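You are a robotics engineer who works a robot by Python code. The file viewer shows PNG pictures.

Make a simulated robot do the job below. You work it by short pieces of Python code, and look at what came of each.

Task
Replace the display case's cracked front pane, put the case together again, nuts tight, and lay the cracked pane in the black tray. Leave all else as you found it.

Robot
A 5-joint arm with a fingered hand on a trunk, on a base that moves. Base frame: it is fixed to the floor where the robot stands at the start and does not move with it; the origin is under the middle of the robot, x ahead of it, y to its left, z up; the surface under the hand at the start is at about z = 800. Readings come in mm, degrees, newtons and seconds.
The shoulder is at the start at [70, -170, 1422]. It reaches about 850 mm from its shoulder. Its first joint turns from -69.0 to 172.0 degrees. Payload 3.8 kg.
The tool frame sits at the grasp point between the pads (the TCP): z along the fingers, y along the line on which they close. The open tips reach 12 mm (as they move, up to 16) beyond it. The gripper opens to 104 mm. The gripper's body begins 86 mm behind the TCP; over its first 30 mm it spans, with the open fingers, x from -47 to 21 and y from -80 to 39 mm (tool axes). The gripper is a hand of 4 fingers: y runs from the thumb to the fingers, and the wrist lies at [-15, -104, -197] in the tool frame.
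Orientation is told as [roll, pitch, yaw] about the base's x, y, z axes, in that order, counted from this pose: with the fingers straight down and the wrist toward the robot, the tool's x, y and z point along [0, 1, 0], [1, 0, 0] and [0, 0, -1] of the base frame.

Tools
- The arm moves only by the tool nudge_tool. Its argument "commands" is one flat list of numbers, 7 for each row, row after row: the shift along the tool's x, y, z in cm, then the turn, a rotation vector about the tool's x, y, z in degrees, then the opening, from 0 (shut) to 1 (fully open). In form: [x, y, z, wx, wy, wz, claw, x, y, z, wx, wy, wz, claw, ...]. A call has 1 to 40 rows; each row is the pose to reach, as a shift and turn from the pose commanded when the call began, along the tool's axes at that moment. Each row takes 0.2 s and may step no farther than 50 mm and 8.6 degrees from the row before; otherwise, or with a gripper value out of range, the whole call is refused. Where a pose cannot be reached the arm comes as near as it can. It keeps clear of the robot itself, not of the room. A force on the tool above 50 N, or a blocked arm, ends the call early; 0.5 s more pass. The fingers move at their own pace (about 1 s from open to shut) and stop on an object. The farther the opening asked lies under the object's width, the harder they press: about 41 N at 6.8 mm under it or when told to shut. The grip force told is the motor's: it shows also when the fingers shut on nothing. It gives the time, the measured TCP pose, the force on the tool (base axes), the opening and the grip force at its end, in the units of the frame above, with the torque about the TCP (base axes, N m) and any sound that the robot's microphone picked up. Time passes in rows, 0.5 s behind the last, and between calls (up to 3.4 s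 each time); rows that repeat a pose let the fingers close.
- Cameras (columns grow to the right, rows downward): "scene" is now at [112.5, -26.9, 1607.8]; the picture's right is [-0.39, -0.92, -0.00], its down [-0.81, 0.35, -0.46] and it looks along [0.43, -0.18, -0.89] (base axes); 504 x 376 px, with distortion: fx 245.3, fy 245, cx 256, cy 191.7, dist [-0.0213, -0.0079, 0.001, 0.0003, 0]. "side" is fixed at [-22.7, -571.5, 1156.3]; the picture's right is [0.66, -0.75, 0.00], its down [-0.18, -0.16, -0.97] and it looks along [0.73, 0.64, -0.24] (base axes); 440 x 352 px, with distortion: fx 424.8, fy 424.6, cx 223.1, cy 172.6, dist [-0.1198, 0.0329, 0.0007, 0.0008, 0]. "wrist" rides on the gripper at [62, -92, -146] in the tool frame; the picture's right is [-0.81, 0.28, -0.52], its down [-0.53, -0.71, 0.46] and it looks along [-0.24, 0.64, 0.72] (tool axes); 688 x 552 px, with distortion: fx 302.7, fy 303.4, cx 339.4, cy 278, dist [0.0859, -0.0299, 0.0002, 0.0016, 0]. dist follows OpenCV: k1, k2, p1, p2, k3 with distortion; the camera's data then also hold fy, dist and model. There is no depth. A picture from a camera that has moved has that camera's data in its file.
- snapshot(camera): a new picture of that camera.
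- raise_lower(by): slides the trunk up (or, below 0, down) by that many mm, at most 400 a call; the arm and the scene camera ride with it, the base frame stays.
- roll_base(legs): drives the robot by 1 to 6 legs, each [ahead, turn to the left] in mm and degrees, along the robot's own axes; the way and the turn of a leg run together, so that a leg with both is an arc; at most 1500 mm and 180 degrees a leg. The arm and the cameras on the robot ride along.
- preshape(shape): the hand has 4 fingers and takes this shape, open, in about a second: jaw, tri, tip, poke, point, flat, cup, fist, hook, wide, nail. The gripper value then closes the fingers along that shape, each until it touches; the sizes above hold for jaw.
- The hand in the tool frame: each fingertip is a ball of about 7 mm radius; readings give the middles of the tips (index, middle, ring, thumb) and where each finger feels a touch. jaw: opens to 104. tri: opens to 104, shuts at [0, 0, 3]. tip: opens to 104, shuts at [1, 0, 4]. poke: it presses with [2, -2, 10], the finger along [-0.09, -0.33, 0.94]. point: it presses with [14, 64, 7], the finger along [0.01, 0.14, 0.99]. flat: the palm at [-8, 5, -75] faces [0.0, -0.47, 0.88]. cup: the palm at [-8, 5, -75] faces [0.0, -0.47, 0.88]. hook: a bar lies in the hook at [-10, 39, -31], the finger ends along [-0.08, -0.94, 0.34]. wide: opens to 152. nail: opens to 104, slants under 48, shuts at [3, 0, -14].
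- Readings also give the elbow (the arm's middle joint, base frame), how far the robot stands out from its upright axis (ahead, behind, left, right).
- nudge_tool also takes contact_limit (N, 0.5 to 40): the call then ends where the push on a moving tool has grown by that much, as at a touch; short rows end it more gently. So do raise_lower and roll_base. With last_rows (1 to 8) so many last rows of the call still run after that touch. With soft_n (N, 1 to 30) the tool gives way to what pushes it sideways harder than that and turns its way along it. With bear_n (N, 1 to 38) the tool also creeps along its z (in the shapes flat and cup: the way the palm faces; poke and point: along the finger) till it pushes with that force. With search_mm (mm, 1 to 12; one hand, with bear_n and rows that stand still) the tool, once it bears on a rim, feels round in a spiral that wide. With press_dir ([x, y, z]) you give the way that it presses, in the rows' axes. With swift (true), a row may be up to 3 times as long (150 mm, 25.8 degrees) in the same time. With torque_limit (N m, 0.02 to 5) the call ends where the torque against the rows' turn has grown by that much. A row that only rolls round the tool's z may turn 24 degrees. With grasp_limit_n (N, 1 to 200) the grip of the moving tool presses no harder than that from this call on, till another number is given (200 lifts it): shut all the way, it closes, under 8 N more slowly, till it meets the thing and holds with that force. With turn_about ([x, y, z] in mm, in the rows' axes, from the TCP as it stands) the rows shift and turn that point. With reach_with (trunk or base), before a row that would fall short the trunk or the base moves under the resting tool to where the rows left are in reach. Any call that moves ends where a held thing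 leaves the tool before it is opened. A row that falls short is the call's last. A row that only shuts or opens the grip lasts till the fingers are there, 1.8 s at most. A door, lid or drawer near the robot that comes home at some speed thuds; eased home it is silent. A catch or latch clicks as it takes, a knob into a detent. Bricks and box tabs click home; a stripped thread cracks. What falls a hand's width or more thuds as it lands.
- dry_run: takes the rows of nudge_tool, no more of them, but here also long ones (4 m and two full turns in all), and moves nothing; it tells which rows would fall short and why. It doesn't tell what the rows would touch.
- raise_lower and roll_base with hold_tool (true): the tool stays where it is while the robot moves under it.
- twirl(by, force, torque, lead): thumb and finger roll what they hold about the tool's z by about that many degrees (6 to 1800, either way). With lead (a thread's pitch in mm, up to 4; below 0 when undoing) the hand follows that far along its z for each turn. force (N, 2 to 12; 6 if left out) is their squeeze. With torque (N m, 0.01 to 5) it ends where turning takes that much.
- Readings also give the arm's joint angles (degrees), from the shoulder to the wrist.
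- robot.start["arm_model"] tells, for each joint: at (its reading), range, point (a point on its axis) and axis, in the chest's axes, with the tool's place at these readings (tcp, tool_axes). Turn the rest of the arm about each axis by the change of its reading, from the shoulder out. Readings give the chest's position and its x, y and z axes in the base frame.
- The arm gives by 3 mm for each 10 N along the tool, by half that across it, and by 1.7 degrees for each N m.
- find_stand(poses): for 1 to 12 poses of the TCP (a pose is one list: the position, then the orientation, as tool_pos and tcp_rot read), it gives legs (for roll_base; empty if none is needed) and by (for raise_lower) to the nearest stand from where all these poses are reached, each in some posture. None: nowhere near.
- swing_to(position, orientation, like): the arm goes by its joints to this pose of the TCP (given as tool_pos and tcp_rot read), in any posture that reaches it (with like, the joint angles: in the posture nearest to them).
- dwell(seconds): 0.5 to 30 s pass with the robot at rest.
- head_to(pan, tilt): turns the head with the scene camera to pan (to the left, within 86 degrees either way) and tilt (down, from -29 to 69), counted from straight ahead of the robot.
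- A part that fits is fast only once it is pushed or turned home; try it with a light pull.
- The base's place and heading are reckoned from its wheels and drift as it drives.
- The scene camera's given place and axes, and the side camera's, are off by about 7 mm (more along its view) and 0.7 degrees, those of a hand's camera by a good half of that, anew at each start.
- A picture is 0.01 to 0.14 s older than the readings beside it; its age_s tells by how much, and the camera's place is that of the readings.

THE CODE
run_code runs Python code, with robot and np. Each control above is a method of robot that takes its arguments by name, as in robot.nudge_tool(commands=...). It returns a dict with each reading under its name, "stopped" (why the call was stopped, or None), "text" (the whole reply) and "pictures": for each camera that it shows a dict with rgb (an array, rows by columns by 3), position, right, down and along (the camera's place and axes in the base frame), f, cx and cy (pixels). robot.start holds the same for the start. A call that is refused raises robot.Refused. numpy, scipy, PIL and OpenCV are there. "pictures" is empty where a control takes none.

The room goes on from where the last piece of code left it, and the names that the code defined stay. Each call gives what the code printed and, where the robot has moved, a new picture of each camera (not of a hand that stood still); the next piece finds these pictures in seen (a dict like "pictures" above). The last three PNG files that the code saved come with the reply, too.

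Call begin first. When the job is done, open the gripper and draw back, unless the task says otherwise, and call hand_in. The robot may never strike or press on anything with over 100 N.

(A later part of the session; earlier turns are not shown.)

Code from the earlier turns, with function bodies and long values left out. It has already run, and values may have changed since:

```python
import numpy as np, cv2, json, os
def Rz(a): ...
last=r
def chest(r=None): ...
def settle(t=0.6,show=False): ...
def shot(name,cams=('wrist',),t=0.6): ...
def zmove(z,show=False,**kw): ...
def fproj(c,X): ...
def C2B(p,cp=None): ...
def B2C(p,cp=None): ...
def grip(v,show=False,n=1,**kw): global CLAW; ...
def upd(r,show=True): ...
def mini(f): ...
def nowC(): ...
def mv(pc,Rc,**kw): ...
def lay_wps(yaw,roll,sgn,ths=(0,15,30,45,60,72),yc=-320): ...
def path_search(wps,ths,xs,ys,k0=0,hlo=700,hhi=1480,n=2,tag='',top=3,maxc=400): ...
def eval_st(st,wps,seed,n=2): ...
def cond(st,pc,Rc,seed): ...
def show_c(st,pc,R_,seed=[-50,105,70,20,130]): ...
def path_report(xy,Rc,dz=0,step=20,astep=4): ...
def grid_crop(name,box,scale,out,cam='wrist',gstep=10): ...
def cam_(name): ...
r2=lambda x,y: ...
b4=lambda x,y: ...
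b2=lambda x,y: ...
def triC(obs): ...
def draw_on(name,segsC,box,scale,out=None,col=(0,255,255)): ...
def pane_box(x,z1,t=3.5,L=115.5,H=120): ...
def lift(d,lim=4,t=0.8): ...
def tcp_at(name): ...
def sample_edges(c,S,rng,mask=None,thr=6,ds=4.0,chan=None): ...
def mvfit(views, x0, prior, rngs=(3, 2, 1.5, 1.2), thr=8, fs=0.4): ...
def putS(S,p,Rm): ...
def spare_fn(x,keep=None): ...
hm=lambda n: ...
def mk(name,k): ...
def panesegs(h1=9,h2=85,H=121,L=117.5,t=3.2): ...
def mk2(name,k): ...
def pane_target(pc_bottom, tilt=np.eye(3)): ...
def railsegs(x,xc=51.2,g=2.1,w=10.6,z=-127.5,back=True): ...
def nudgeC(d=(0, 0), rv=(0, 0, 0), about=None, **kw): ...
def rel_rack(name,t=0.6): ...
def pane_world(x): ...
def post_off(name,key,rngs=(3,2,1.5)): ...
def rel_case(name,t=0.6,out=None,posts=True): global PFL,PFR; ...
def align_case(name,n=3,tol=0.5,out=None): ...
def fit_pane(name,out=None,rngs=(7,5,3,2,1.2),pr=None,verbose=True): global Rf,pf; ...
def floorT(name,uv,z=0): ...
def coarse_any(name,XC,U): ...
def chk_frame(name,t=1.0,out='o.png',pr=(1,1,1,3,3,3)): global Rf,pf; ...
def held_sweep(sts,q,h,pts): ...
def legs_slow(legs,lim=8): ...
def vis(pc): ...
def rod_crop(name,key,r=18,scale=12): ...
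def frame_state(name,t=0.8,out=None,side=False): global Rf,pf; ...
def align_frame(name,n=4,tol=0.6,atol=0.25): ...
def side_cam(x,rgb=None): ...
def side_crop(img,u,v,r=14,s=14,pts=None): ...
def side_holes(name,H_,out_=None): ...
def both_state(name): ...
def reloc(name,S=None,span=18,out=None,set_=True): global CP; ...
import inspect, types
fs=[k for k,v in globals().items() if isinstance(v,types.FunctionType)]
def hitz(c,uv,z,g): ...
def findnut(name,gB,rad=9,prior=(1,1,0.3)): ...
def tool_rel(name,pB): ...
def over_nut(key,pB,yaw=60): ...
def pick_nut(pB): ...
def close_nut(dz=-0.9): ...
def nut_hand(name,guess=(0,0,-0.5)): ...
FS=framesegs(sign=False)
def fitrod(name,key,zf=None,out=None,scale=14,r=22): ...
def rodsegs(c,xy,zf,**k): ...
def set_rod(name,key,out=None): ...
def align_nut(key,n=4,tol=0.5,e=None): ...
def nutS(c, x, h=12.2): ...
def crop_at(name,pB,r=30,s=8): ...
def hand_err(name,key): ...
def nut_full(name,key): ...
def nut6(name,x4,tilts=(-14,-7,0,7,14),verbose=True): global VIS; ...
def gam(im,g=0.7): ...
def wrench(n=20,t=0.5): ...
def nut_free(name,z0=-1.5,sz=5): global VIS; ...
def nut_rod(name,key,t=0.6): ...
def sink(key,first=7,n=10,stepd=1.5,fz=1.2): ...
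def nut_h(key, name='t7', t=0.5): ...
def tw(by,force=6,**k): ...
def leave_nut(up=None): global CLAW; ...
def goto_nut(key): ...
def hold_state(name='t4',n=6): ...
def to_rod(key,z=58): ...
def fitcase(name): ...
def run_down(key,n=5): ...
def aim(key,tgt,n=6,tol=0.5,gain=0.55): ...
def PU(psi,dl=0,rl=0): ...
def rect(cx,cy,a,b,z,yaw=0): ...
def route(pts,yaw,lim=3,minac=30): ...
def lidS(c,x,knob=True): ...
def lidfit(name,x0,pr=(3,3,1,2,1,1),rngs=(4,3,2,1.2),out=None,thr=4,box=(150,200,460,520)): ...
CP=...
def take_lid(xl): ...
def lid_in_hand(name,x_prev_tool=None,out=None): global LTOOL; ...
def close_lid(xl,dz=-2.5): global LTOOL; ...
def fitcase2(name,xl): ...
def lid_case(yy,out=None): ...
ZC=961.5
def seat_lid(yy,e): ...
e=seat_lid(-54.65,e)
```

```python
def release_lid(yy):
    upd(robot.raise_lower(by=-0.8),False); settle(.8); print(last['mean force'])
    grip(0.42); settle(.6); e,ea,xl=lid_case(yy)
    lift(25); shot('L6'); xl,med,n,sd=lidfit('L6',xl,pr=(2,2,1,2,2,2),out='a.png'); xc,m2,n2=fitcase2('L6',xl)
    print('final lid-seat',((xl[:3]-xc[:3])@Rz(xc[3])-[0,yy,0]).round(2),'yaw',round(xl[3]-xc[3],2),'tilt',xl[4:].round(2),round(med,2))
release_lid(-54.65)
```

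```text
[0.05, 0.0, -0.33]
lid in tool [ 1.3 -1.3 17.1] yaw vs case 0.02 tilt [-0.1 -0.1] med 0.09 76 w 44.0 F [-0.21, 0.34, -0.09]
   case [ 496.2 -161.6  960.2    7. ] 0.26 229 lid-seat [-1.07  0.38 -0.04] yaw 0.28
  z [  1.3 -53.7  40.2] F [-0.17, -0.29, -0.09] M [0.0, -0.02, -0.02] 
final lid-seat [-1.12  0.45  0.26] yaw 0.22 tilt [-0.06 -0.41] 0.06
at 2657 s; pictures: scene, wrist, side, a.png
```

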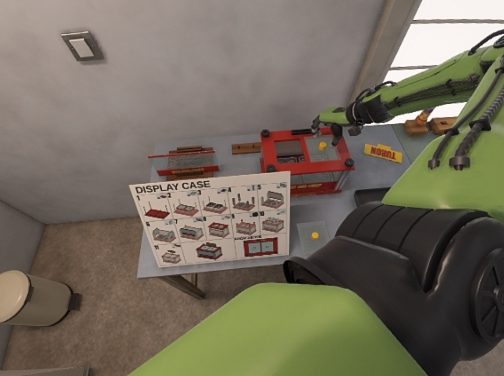

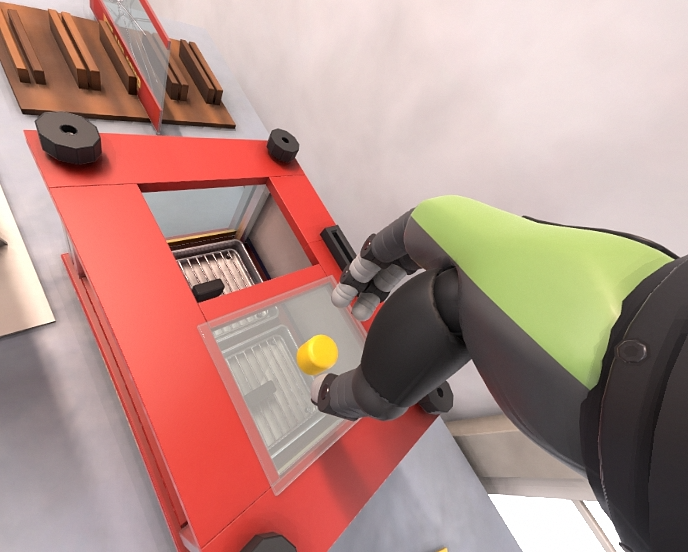

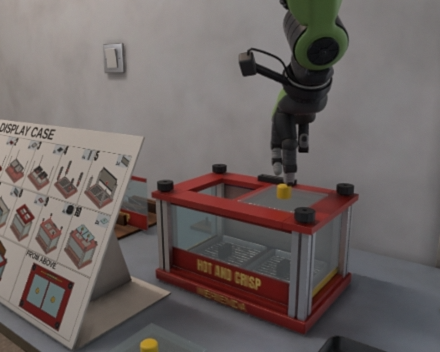

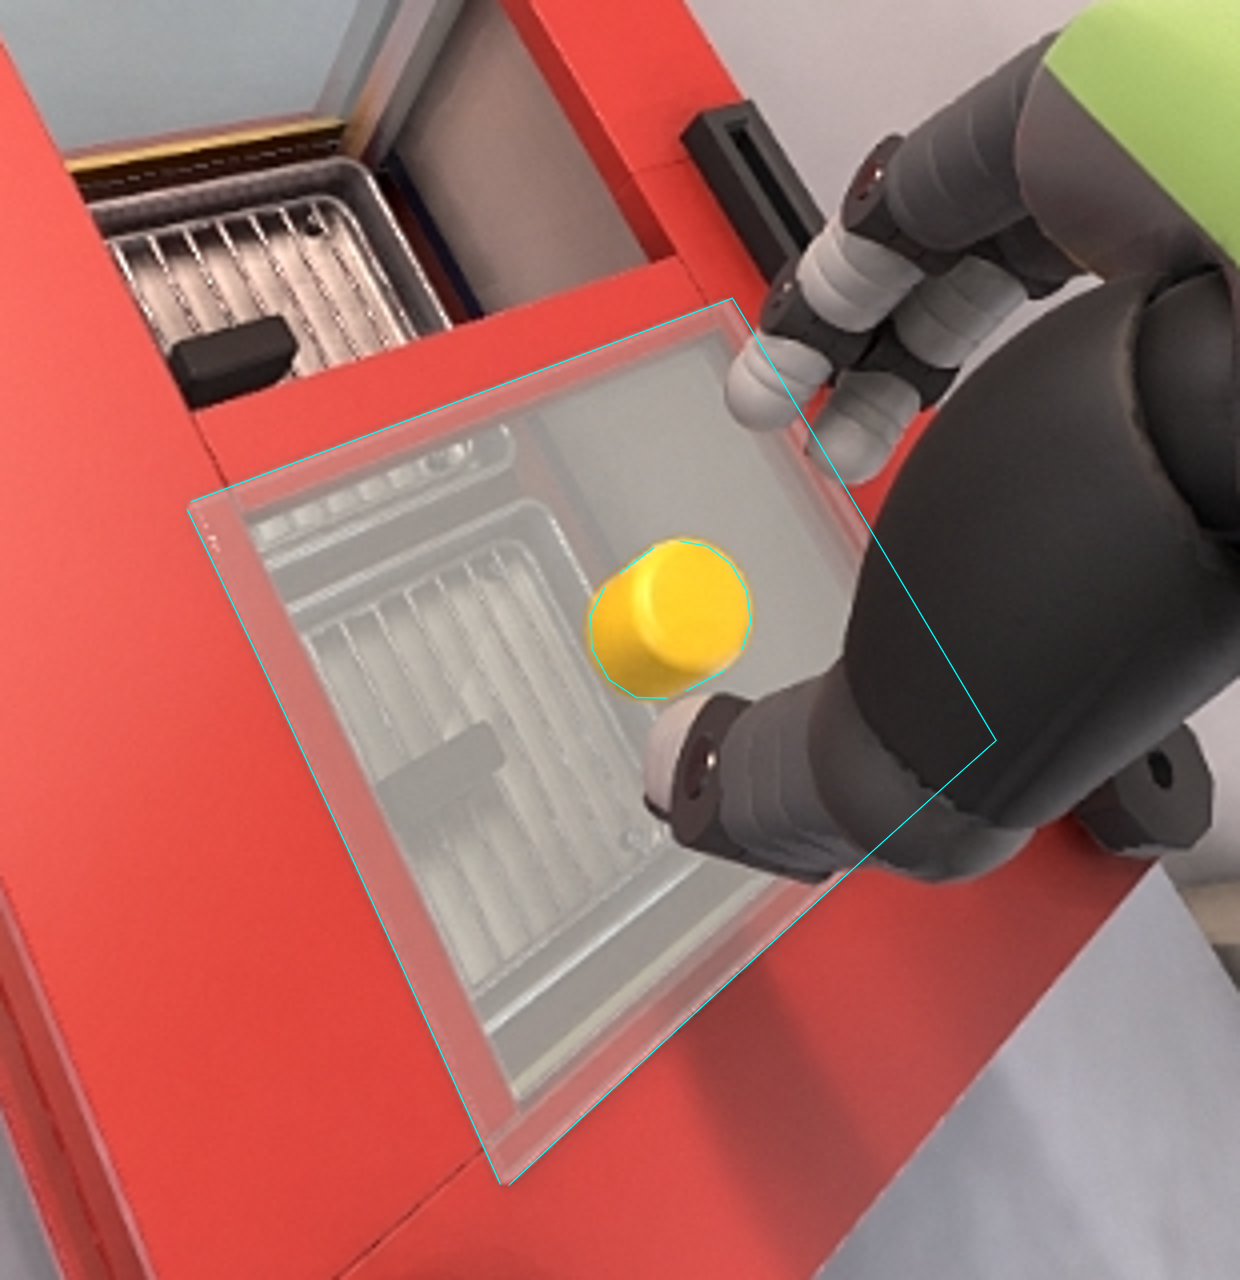

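```python
lift(1470-chest()[0][2])
route([(-70,-20),(-175,-20),(-250,-7)],35)
zmove(862,contact_limit=3); settle(.5)
shot('L1'); best=None
for dx in (-3,0,3):
    for dy in (-3,0,3):
        r_=lidfit('L1',np.r_[C2B([-250+dx,-7+dy,0])[:2],805,CP[3]+1,0,0])
        if best is None or r_[1]/r_[2]<best[1]/best[2]: best=r_
xl=best[0]; print(B2C(xl[:3]),xl[3]-CP[3],best[1:3])
xl=take_lid(xl)
```

```text
z [  1.6 -54.9 110. ] F [-0.14, -0.39, -0.09] M [0.02, 0.01, -0.01] 
path z 110.0 71.0 110.0 71.0 sheet [415. 186. 101. 125. 109.] mg 13 q [-53.  93. 101.  -7.  89.]
at [-70.  -21.1  70. ] q [-53.  93. 100.  -7.  88.] h 1471 F [0.5, 0.0, -0.4]
path z 71.0 12.0 71.0 12.0 sheet [414. 169.  68. 121.  91.] mg 12 q [-54.  72. 108. -15.  68.]
at [-173.7  -18.1   12.4] q [-54.  73. 109. -15.  68.] h 1470 F [1.0, -0.7, 0.0]
path z 13.0 -22.0 13.0 -22.0 sheet [416. 170.  68. 131.  84.] mg 11 q [-55.  56. 112. -18.  51.]
at [-252.2   -7.2  -25.9] q [-55.  54. 111. -18.  50.] h 1472 F [-0.1, -0.3, 0.1]
[-250.84   -3.64 -156.42] 0.7940687605024861 (np.float64(0.1564876967671034), 80)
lid [-250.8   -3.5 -156.1] yaw 0.7
C [-251.21   -3.62 -112.04] err [-1.02 -0.32  2.06] rot err [ 0.06 -0.21 -0.08]
rel [-0.   0.6 43.5] 0.14 74
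rel [ 0.5 -0.4 43.8] 0.14 77
rel [ 0.4 -0.7 18. ] F [0.66, 0.28, -0.32]
at 2696 s; pictures: scene, wrist, side, a.png
```

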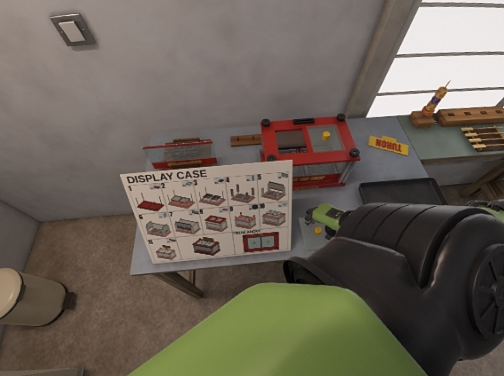

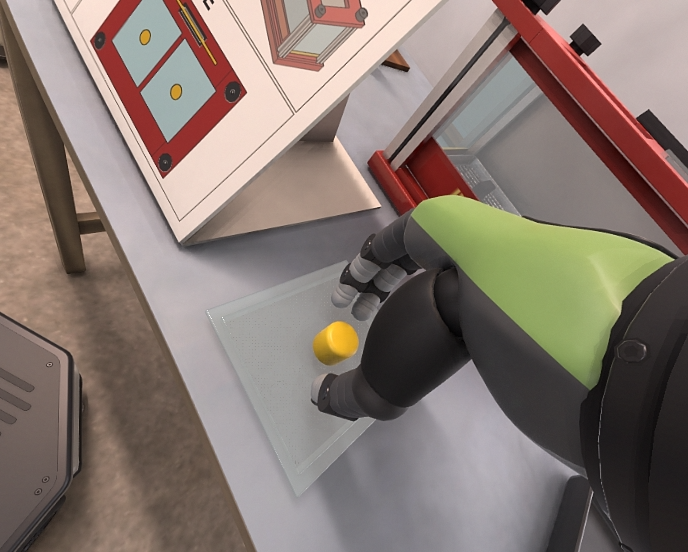

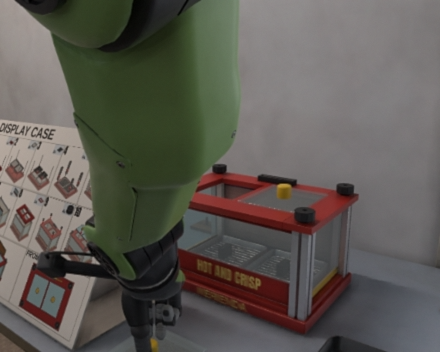

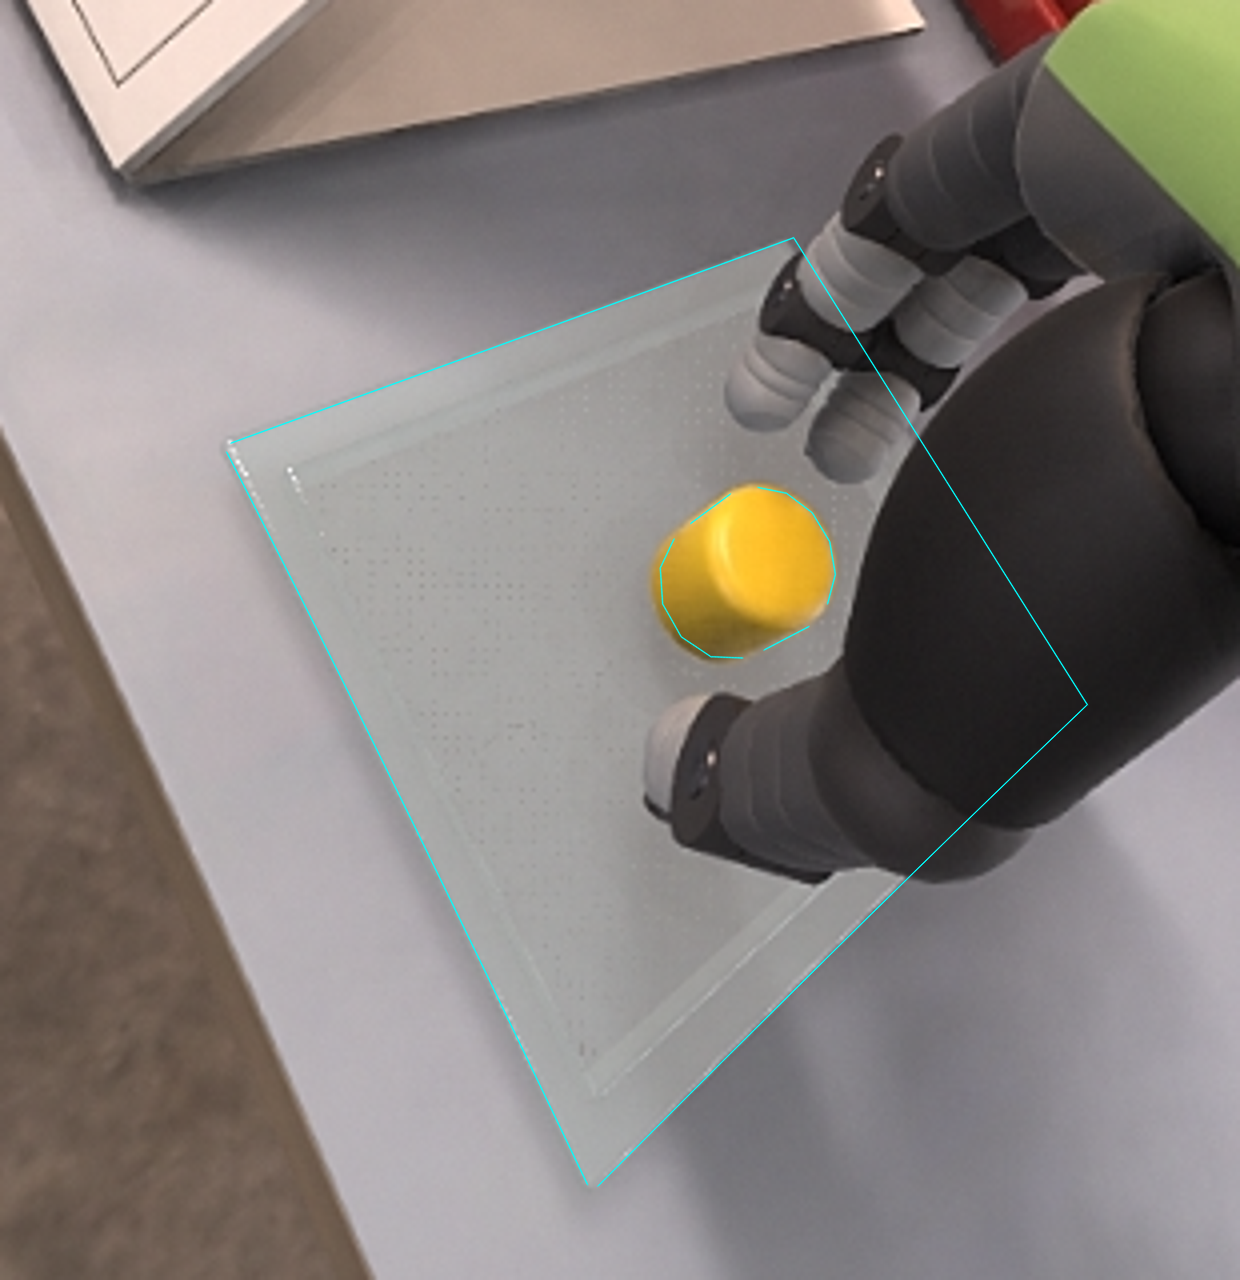

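```python
x=close_lid(xl,dz=-1.8)
lift(1478-chest()[0][2])
route([(-160,-5)],35.5)
x=lid_in_hand('L4'); print(nowC()[0])
assert nowC()[0][2]>33
route([(-70,-5),(0,54.7)],35.5)
zmove(CP[2]+38,contact_limit=2); settle(.5)
e,ea,xl=lid_case(54.65,'a.png')
```

```text
[ 0.49 -0.38 15.97]
12.8 12.4 [[6.9, 8.9, 4.1], [-4.9, 6.2, 4.9], None, [0.5, -10.7, 3.2]]
  z [-250.1   -3.1 -135.4] F [0.0, 0.05, -1.34] M [-0.03, 0.0, -0.03] 
  z [-249.3   -4.  -115.3] F [-0.01, 0.2, -1.31] M [-0.01, 0.0, -0.01] 
lid in tool [ 1.   0.3 16.1] yaw vs case 2.49 tilt [-0.6  1.2] med 0.16 70 w 12.7 F [0.32, 0.54, -0.66]
  z [-249.    -4.4  -10.6] F [-0.09, 0.05, -1.12] M [-0.03, 0.0, -0.02] 
path z -10.0 -10.0 37.0 37.0 sheet [421. 168.  56. 126.  76.] mg 10 q [-54.  77. 111. -17.  72.]
at [-161.3   -4.6   38.1] q [-54.  77. 111. -17.  72.] h 1480 F [-0.6, 0.4, -0.4]
lid in tool [ 1.4 -0.3 15.8] yaw vs case 1.73 tilt [-1.9  0.3] med 0.14 69 w 12.0 F [0.22, -0.34, -1.14]
[-161.37   -4.65   38.08]
path z 38.0 38.0 87.0 87.0 sheet [421. 169.  56. 124.  76.] mg 12 q [-53.  95. 103.  -9.  90.]
at [-69.9  -3.1  87.2] q [-53.  95. 103. -10.  91.] h 1478 F [0.2, 0.8, -2.0]
path z 87.0 87.0 157.0 157.0 sheet [422. 187.  96. 128.  94.] mg 13 q [-51. 115. 101.  -7. 110.]
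at [ -1.3  55.8 156.6] q [-51. 115. 101.  -7. 110.] h 1478 F [-0.3, 0.3, -1.1]
lid in tool [ 2.3 -1.  16.4] yaw vs case 1.61 tilt [0.8 1.9] med 0.08 72 w 10.7 F [-0.13, -0.06, -1.08]
   case [ 495.1 -161.1  962.6    7.3] 0.28 105 lid-seat [-3.43  1.66 22.19] yaw 1.56
at 2739 s; pictures: scene, wrist, side, a.png
```

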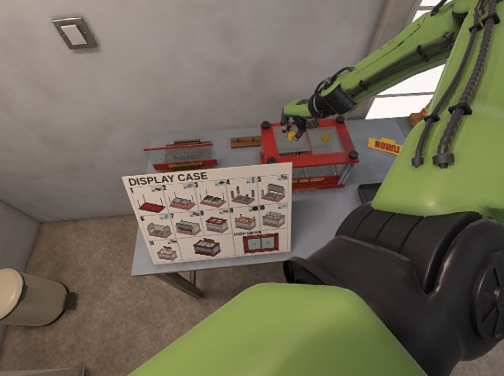

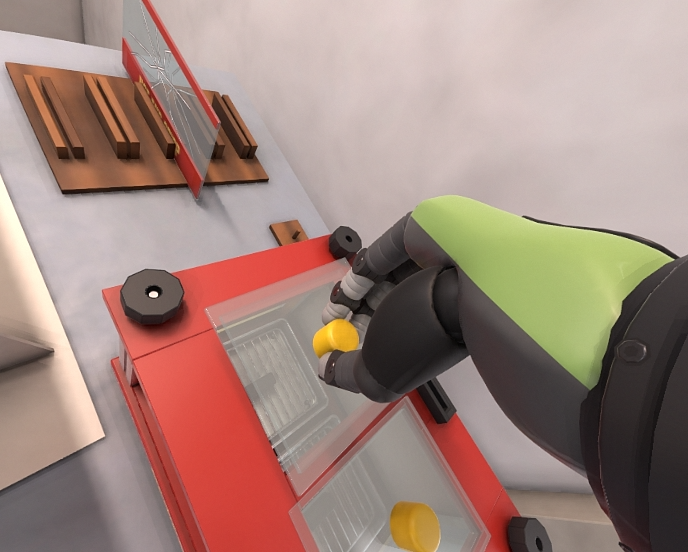

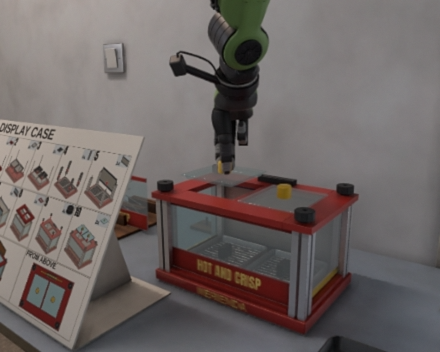

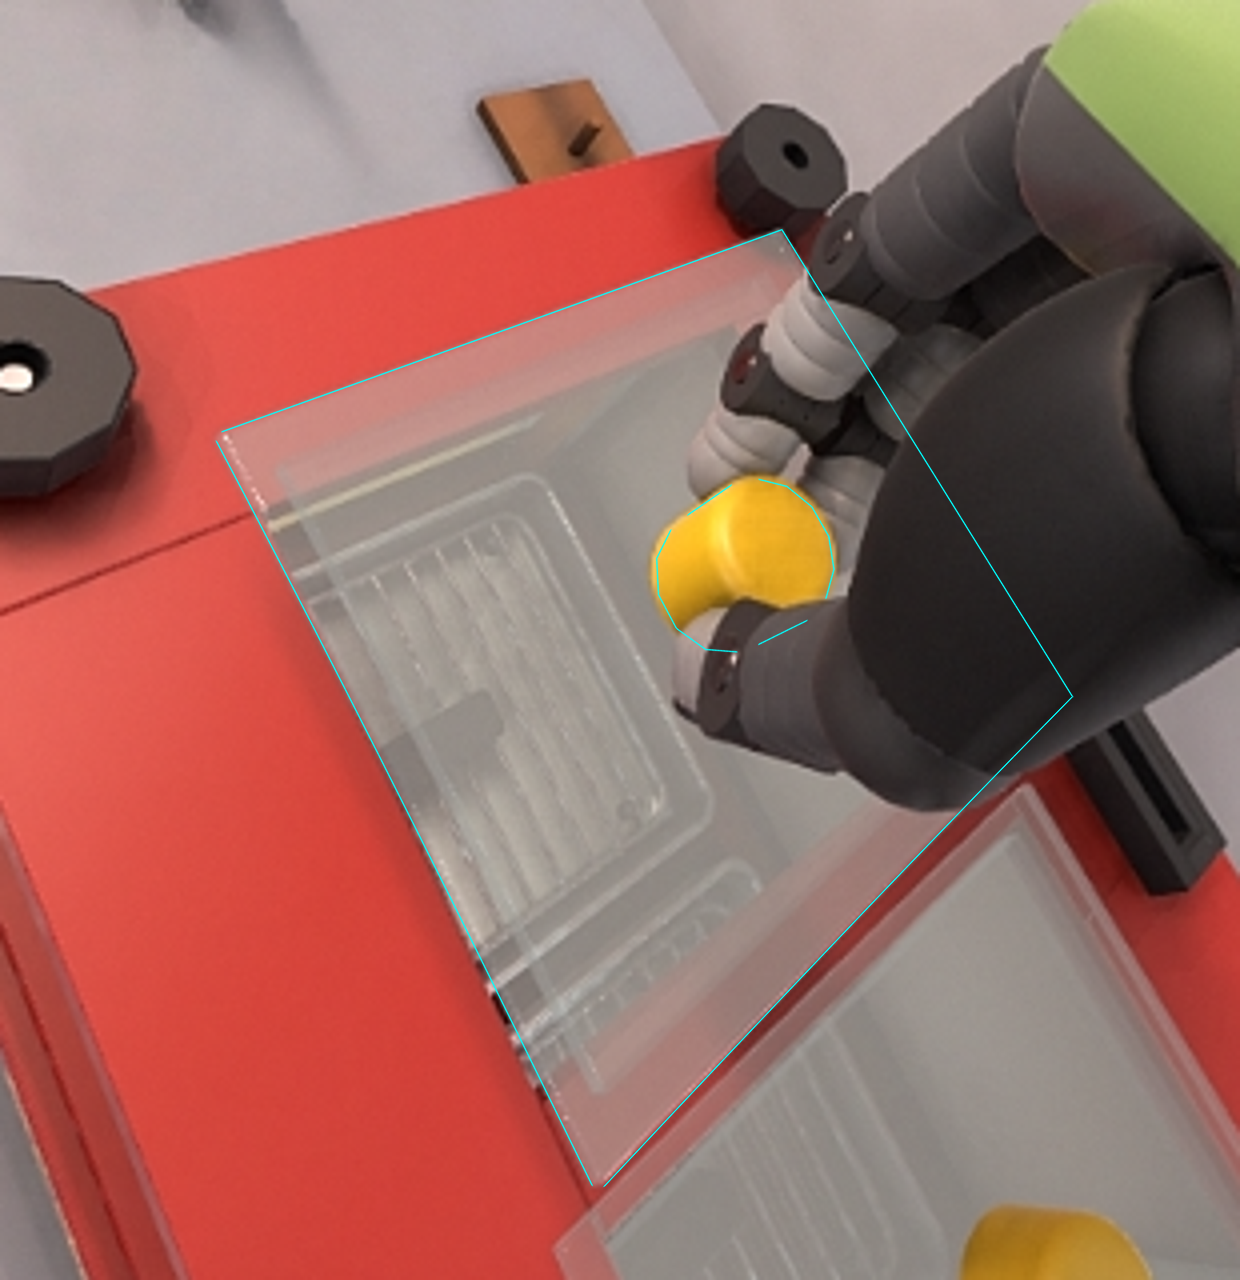

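```python
ZC=962.0
nudgeC(-0.8*e[:2],rv=(0,0,-ea)); e,ea,xl=lid_case(54.65)
e=seat_lid(54.65,e)
```

```text
lid in tool [ 2.3 -1.1 16.4] yaw vs case 0.12 tilt [0.6 1.8] med 0.08 67 w 10.7 F [-0.06, -0.08, -0.83]
   case [ 495.8 -160.7  962.5    7.2] 0.33 139 lid-seat [-0.06  0.2  21.96] yaw 0.17
lid in tool [ 2.4 -0.9 16.3] yaw vs case 1.06 tilt [0.4 1.9] med 0.08 68 w 10.7 F [-0.21, -0.06, -1.19]
   case [ 495.6 -161.8  962.6    7.5] 0.32 101 lid-seat [-0.35  0.19 10.59] yaw 0.78
lid in tool [ 2.4 -0.9 16.4] yaw vs case 0.38 tilt [0.5 1.9] med 0.17 69 w 10.7 F [0.01, -0.02, -1.1]
   case [ 495.3 -161.5  961.9    7.4] 0.23 119 lid-seat [ 1.17 -0.47 10.57] yaw 0.27
lid in tool [ 2.3 -0.9 16.3] yaw vs case 0.05 tilt [0.6 1.6] med 0.07 69 w 11.0 F [-0.14, -0.1, -1.08]
   case [ 495.7 -160.9  961.1    7.5] 0.29 130 lid-seat [-1.15 -0.66 11.61] yaw -0.25
lid in tool [ 2.  -0.7 16. ] yaw vs case -0.97 tilt [0.7 0.6] med 0.08 68 w 11.8 F [-0.05, 0.08, -1.23]
   case [ 495.7 -160.9  961.2    7.5] 0.29 129 lid-seat [ 0.34 -0.43 12.63] yaw -1.19
lid in tool [ 1.9 -0.7 16.1] yaw vs case 1.53 tilt [0.8 1.5] med 0.11 69 w 11.6 F [-0.12, -0.1, -1.02]
   case [ 495.7 -161.4  959.9    7.4] 0.27 131 lid-seat [ 0.13 -0.31 12.26] yaw 1.34
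at 2756 s; pictures: scene, wrist, side
```

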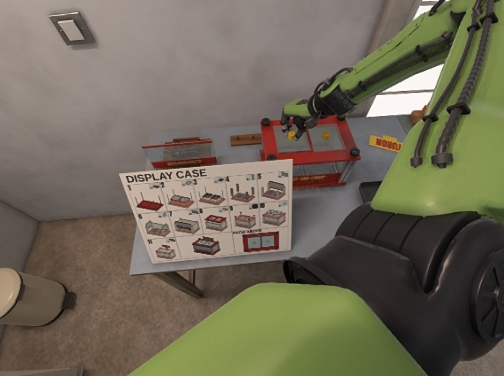

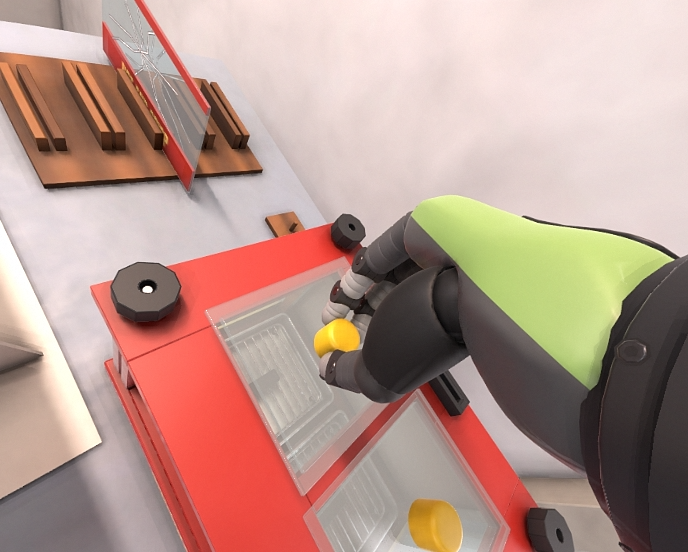

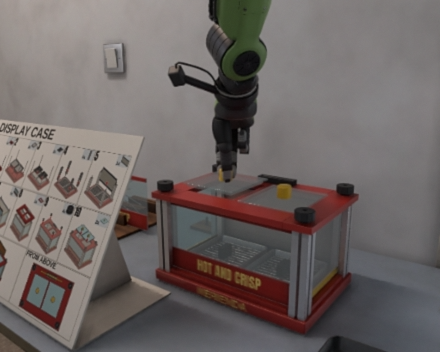

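```python
for i in range(4):
    e,ea,xl=lid_case(54.65)
    if np.linalg.norm(e[:2])<1.0 and abs(ea)<0.9: break
    nudgeC(-0.5*e[:2],rv=(0,0,-0.5*ea))
else: raise SystemExit
upd(robot.raise_lower(by=float(7.5-e[2]),contact_limit=1.5),False)
for i in range(7):
    e,ea,xl=lid_case(54.65,'a.png')
    if last['mean force'][2]>-0.2: break
    upd(robot.raise_lower(by=-1.6),False)
```

```text
lid in tool [ 1.9 -0.7 16.2] yaw vs case 0.37 tilt [1.1 1.6] med 0.08 70 w 11.6 F [-0.32, -0.17, -1.03]
   case [ 494.6 -161.6  962.5    7.2] 0.21 121 lid-seat [-0.1   1.08  9.09] yaw 0.42
lid in tool [ 2.2 -0.6 16. ] yaw vs case -1.63 tilt [0.5 1.3] med 0.08 70 w 11.7 F [-0.11, -0.23, -0.96]
   case [ 494.8 -161.1  961.7    7.3] 0.31 102 lid-seat [-0.94 -0.19  9.02] yaw -1.64
lid in tool [ 2.  -0.6 16. ] yaw vs case 0.03 tilt [0.6 1.6] med 0.08 71 w 11.7 F [0.0, -0.05, -0.91]
   case [ 495.1 -161.2  962.     7.1] 0.24 120 lid-seat [0.03 0.38 9.23] yaw 0.14
lid in tool [ 1.9 -0.6 16. ] yaw vs case 0.07 tilt [0.5 1.5] med 0.08 70 w 11.7 F [-0.12, -0.39, -0.97]
   case [ 495.4 -161.4  962.5    7.1] 0.19 119 lid-seat [0.24 0.3  7.21] yaw 0.21
lid in tool [ 1.9 -0.6 16.1] yaw vs case 0.13 tilt [0.7 1.5] med 0.07 71 w 11.7 F [0.07, -0.05, -0.95]
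   case [ 495.  -160.9  962.1    7.5] 0.42 116 lid-seat [0.02 0.88 6.41] yaw -0.09
lid in tool [ 1.9 -0.6 16.1] yaw vs case 0.18 tilt [0.7 1.5] med 0.09 70 w 11.7 F [-0.12, -0.41, -0.91]
   case [ 495.6 -161.1  960.6    7.3] 0.29 133 lid-seat [-0.79 -0.44  5.93] yaw 0.15
lid in tool [ 1.9 -0.6 16.1] yaw vs case 0.11 tilt [0.7 1.4] med 0.09 70 w 11.7 F [-0.09, 0.2, -1.1]
   case [ 495.6 -161.7  962.4    7.4] 0.32 102 lid-seat [-0.87  0.81  2.41] yaw -0.07
lid in tool [ 2.  -0.6 16.1] yaw vs case 0.02 tilt [0.5 1.5] med 0.08 70 w 11.7 F [0.22, 0.16, -0.99]
   case [ 494.3 -161.3  961.3    7. ] 0.34 121 lid-seat [-0.8   0.06  1.92] yaw 0.25
lid in tool [ 2.6 -0.8 16.6] yaw vs case 0.09 tilt [0.1 1.3] med 0.08 70 w 9.9 F [0.89, 0.27, -0.05]
   case [ 494.9 -160.6  962.     7.3] 0.21 116 lid-seat [ 0.21  1.05 -0.71] yaw 0.05
at 2770 s; pictures: scene, wrist, side, a.png
```

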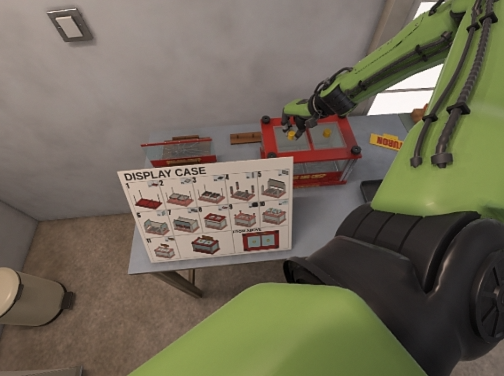

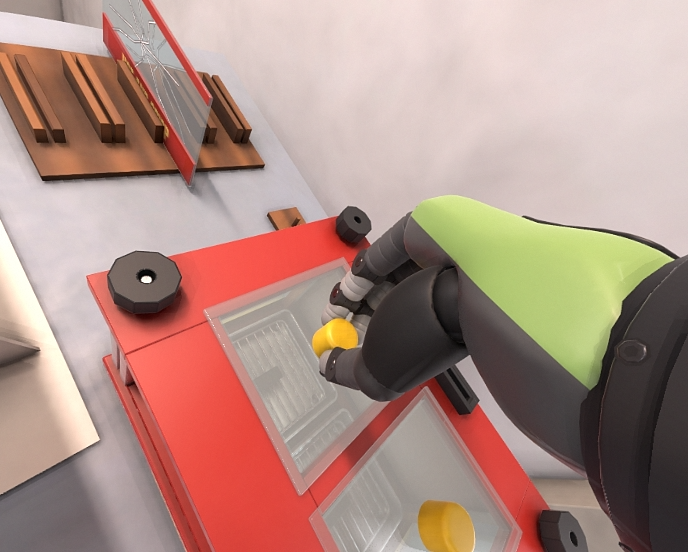

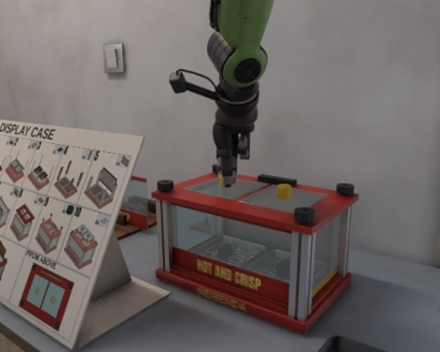

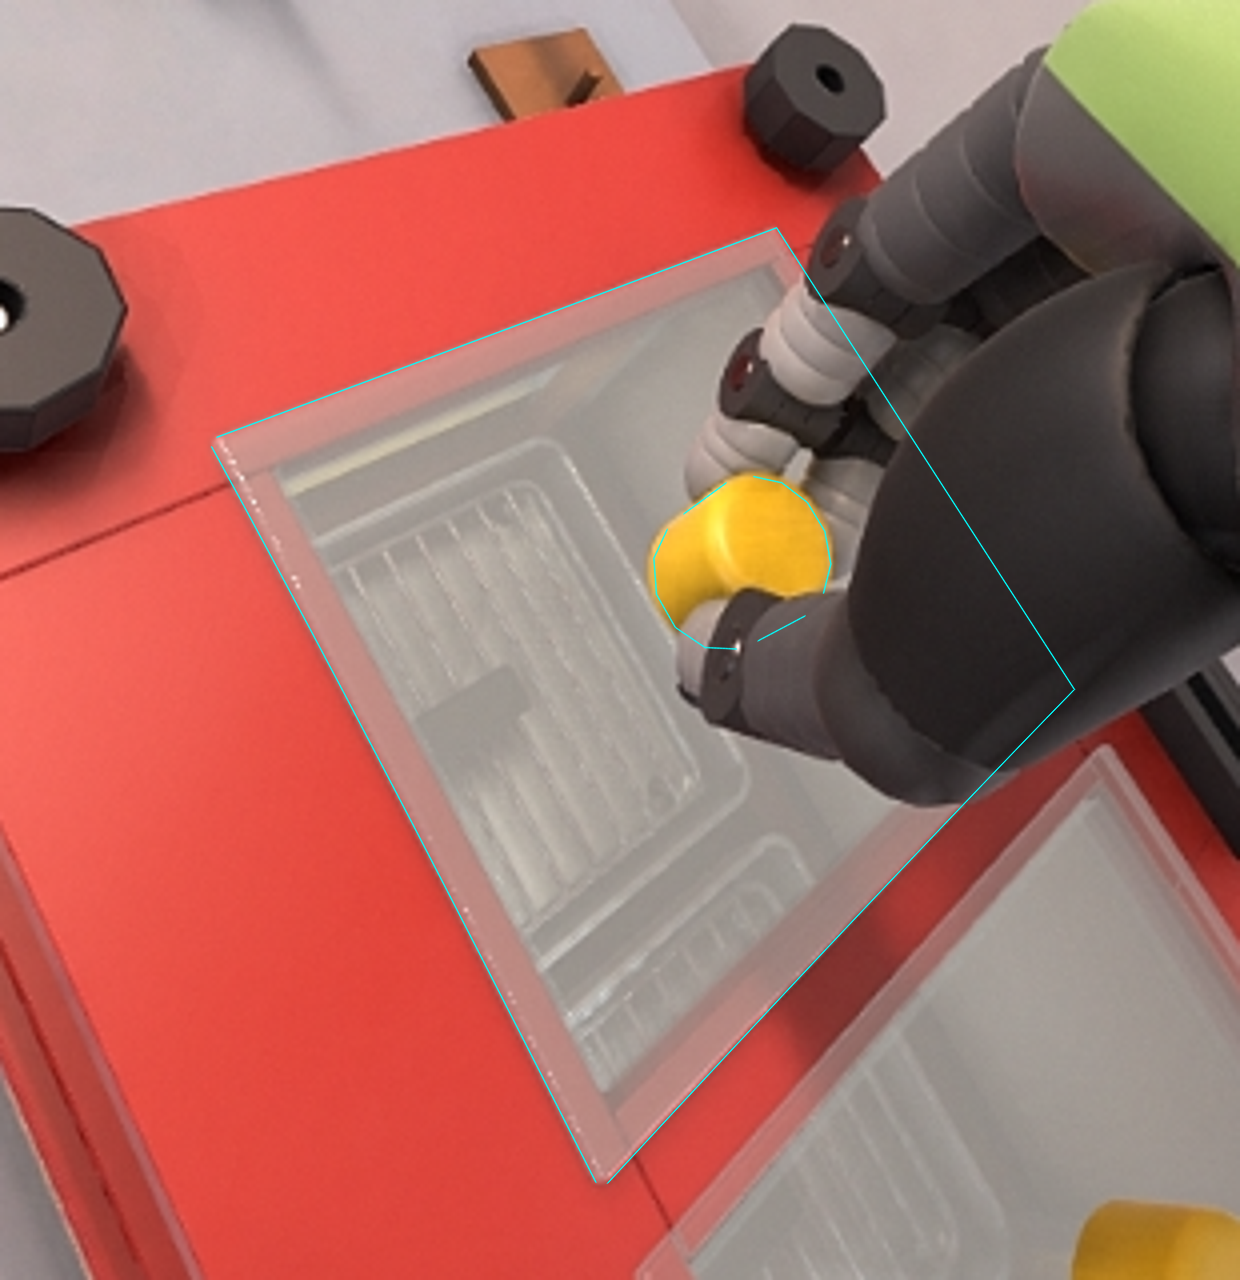

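```python
release_lid(54.65)
lift(1440-chest()[0][2])
```

```text
[1.61, 0.45, 0.26]
lid in tool [ 2.3 -0.2 16.2] yaw vs case -0.01 tilt [-0.1  0. ] med 0.07 74 w 42.3 F [0.03, 0.01, -0.15]
   case [ 494.6 -161.5  961.2    6.9] 0.26 114 lid-seat [-1.    1.07 -1.35] yaw 0.38
  z [-0.  54.9 39.4] F [0.06, 0.03, -0.26] M [-0.02, 0.02, 0.01] 
final lid-seat [-1.02 -0.2   0.51] yaw -0.38 tilt [-0.17 -0.26] 0.08
  z [  1.2  55.5 117.4] F [0.11, -0.21, -0.18] M [0.0, 0.02, -0.02]
at 2783 s; pictures: scene, wrist, side, a.png
```

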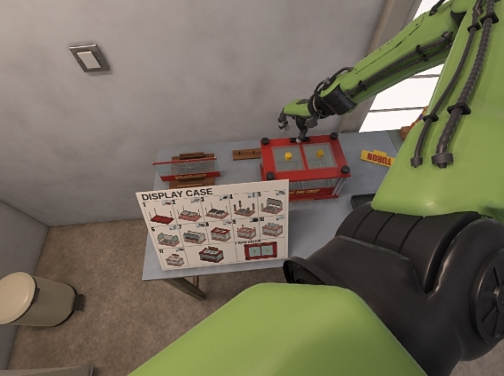

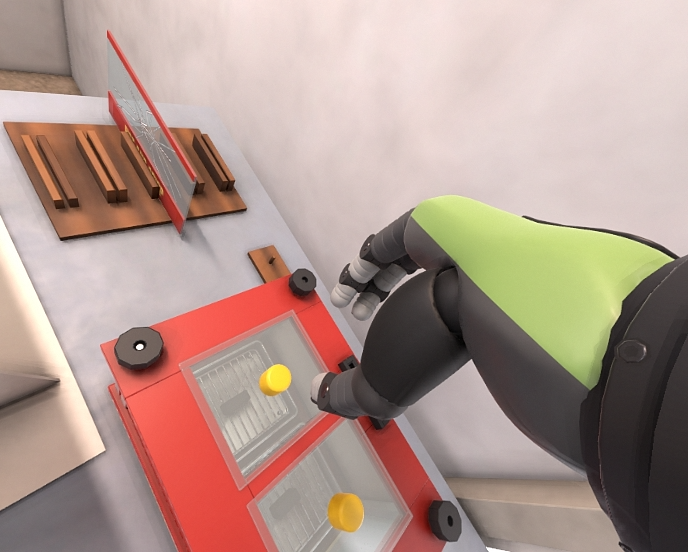

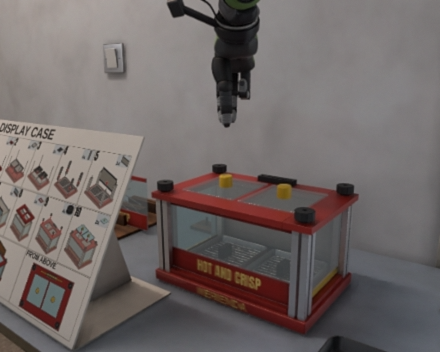

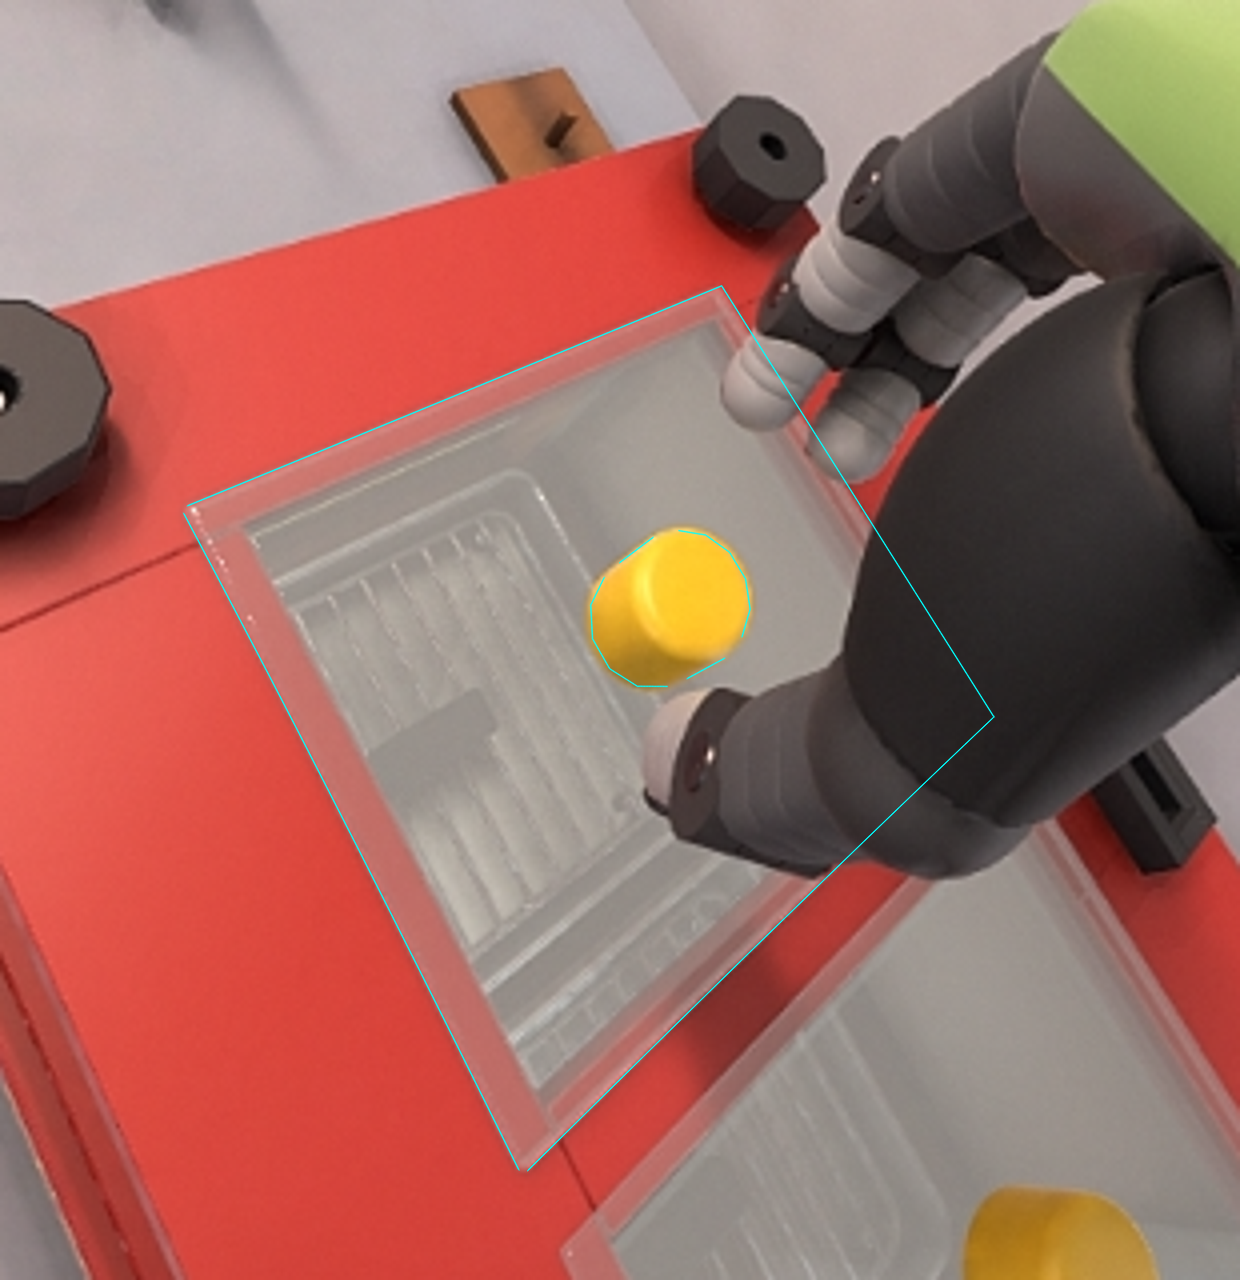

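```python
print(' '.join(fs))
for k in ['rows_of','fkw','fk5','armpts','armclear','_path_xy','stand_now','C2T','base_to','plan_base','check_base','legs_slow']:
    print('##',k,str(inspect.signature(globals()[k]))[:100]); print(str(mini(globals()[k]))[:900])
route([(80,-100)],20)
shot('H1')
```

```text
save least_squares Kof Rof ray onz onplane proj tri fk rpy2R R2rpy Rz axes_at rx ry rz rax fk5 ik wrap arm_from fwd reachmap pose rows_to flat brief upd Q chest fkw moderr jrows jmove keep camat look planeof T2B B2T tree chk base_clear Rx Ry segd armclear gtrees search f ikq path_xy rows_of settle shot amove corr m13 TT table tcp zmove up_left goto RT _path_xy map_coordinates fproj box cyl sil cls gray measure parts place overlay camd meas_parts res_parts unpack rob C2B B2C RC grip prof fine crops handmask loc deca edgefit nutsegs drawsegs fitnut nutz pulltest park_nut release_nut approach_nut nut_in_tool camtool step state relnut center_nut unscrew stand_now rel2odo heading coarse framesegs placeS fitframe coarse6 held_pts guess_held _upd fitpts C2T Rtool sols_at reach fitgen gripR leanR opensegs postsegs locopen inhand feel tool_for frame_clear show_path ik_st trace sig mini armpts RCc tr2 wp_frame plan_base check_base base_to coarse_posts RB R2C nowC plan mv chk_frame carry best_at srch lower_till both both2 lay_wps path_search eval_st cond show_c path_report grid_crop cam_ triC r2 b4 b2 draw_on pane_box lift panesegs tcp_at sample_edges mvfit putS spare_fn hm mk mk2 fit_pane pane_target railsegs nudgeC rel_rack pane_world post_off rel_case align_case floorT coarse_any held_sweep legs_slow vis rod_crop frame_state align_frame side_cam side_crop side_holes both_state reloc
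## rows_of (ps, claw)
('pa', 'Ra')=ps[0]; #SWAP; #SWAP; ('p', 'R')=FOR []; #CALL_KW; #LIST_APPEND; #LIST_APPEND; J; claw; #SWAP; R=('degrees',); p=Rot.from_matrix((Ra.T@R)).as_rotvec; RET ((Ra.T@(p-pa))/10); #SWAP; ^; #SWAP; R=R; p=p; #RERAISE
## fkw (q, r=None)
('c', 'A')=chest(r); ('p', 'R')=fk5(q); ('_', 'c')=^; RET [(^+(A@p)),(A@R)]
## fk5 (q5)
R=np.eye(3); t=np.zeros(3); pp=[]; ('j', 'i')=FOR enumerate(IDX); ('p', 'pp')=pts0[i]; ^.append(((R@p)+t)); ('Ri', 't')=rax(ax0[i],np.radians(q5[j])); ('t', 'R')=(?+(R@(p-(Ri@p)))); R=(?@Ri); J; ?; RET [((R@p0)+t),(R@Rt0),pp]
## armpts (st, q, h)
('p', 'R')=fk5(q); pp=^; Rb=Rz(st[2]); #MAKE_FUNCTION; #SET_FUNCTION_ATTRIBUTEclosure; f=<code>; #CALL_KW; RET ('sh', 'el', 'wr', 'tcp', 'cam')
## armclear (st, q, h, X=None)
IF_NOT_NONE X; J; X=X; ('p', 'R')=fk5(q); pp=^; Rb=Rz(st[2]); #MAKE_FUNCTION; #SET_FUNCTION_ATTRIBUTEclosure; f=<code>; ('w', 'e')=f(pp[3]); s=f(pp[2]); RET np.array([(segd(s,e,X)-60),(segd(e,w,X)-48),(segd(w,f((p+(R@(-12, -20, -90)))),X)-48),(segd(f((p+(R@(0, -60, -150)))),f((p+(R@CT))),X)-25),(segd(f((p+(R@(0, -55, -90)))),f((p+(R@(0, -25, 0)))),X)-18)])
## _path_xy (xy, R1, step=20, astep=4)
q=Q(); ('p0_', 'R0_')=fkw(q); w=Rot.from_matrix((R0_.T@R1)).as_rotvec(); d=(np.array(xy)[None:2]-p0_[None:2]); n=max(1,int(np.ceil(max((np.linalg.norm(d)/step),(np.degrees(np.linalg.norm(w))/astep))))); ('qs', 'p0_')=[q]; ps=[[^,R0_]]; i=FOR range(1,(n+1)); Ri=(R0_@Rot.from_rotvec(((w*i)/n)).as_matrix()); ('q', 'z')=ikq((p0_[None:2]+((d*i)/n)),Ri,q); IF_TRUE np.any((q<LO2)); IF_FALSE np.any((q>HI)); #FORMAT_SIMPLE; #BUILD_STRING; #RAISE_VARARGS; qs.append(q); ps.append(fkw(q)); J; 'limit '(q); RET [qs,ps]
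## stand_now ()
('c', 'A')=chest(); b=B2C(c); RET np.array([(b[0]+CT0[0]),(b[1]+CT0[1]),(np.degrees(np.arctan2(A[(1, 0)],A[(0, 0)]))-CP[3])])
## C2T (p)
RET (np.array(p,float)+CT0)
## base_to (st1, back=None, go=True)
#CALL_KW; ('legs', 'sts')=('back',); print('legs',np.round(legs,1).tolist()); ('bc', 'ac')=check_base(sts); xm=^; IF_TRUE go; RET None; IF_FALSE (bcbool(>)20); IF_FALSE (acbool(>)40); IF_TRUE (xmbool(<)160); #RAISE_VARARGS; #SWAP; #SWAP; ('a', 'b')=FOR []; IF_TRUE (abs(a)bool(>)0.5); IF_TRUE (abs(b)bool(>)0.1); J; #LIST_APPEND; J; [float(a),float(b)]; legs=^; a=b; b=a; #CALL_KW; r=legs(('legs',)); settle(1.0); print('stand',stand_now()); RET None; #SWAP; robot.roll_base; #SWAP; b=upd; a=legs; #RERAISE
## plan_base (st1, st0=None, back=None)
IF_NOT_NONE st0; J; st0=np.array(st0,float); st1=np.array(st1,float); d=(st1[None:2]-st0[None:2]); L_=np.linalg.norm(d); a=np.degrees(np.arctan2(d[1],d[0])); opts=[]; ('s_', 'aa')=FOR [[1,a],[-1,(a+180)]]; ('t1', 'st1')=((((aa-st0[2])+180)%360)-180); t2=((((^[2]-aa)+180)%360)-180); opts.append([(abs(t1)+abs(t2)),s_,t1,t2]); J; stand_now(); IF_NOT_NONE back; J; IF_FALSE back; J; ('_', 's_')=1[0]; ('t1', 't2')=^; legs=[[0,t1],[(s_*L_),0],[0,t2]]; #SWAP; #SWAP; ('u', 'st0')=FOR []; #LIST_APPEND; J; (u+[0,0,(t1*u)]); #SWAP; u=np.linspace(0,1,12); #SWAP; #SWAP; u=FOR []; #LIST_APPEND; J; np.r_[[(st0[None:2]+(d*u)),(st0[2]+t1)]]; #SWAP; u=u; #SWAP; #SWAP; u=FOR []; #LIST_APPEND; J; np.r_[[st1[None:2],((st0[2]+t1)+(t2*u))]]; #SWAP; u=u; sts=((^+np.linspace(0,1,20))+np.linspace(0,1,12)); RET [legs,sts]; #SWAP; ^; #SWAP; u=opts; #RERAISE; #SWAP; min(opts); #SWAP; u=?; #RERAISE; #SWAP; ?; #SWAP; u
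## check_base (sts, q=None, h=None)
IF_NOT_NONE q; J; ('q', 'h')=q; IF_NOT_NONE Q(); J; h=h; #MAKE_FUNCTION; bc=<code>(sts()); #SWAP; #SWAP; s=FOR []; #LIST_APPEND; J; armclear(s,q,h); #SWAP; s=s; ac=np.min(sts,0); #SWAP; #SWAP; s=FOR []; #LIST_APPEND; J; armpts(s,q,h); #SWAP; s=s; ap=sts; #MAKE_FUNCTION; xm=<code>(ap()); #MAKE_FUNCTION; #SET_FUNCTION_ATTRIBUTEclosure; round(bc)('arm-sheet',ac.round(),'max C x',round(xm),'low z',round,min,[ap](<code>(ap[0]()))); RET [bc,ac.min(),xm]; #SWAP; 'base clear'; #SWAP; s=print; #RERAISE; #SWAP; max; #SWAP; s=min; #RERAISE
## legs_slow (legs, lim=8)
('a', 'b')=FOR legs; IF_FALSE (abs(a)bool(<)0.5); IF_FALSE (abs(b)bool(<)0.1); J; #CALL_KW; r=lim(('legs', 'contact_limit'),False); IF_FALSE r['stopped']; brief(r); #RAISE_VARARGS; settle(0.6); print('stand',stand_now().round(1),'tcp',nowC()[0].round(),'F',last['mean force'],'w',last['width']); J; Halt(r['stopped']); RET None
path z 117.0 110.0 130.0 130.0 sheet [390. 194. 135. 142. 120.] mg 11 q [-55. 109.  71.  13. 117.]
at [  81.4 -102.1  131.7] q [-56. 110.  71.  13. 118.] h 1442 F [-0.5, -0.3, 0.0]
at 2792 s; pictures: scene, wrist, side
```

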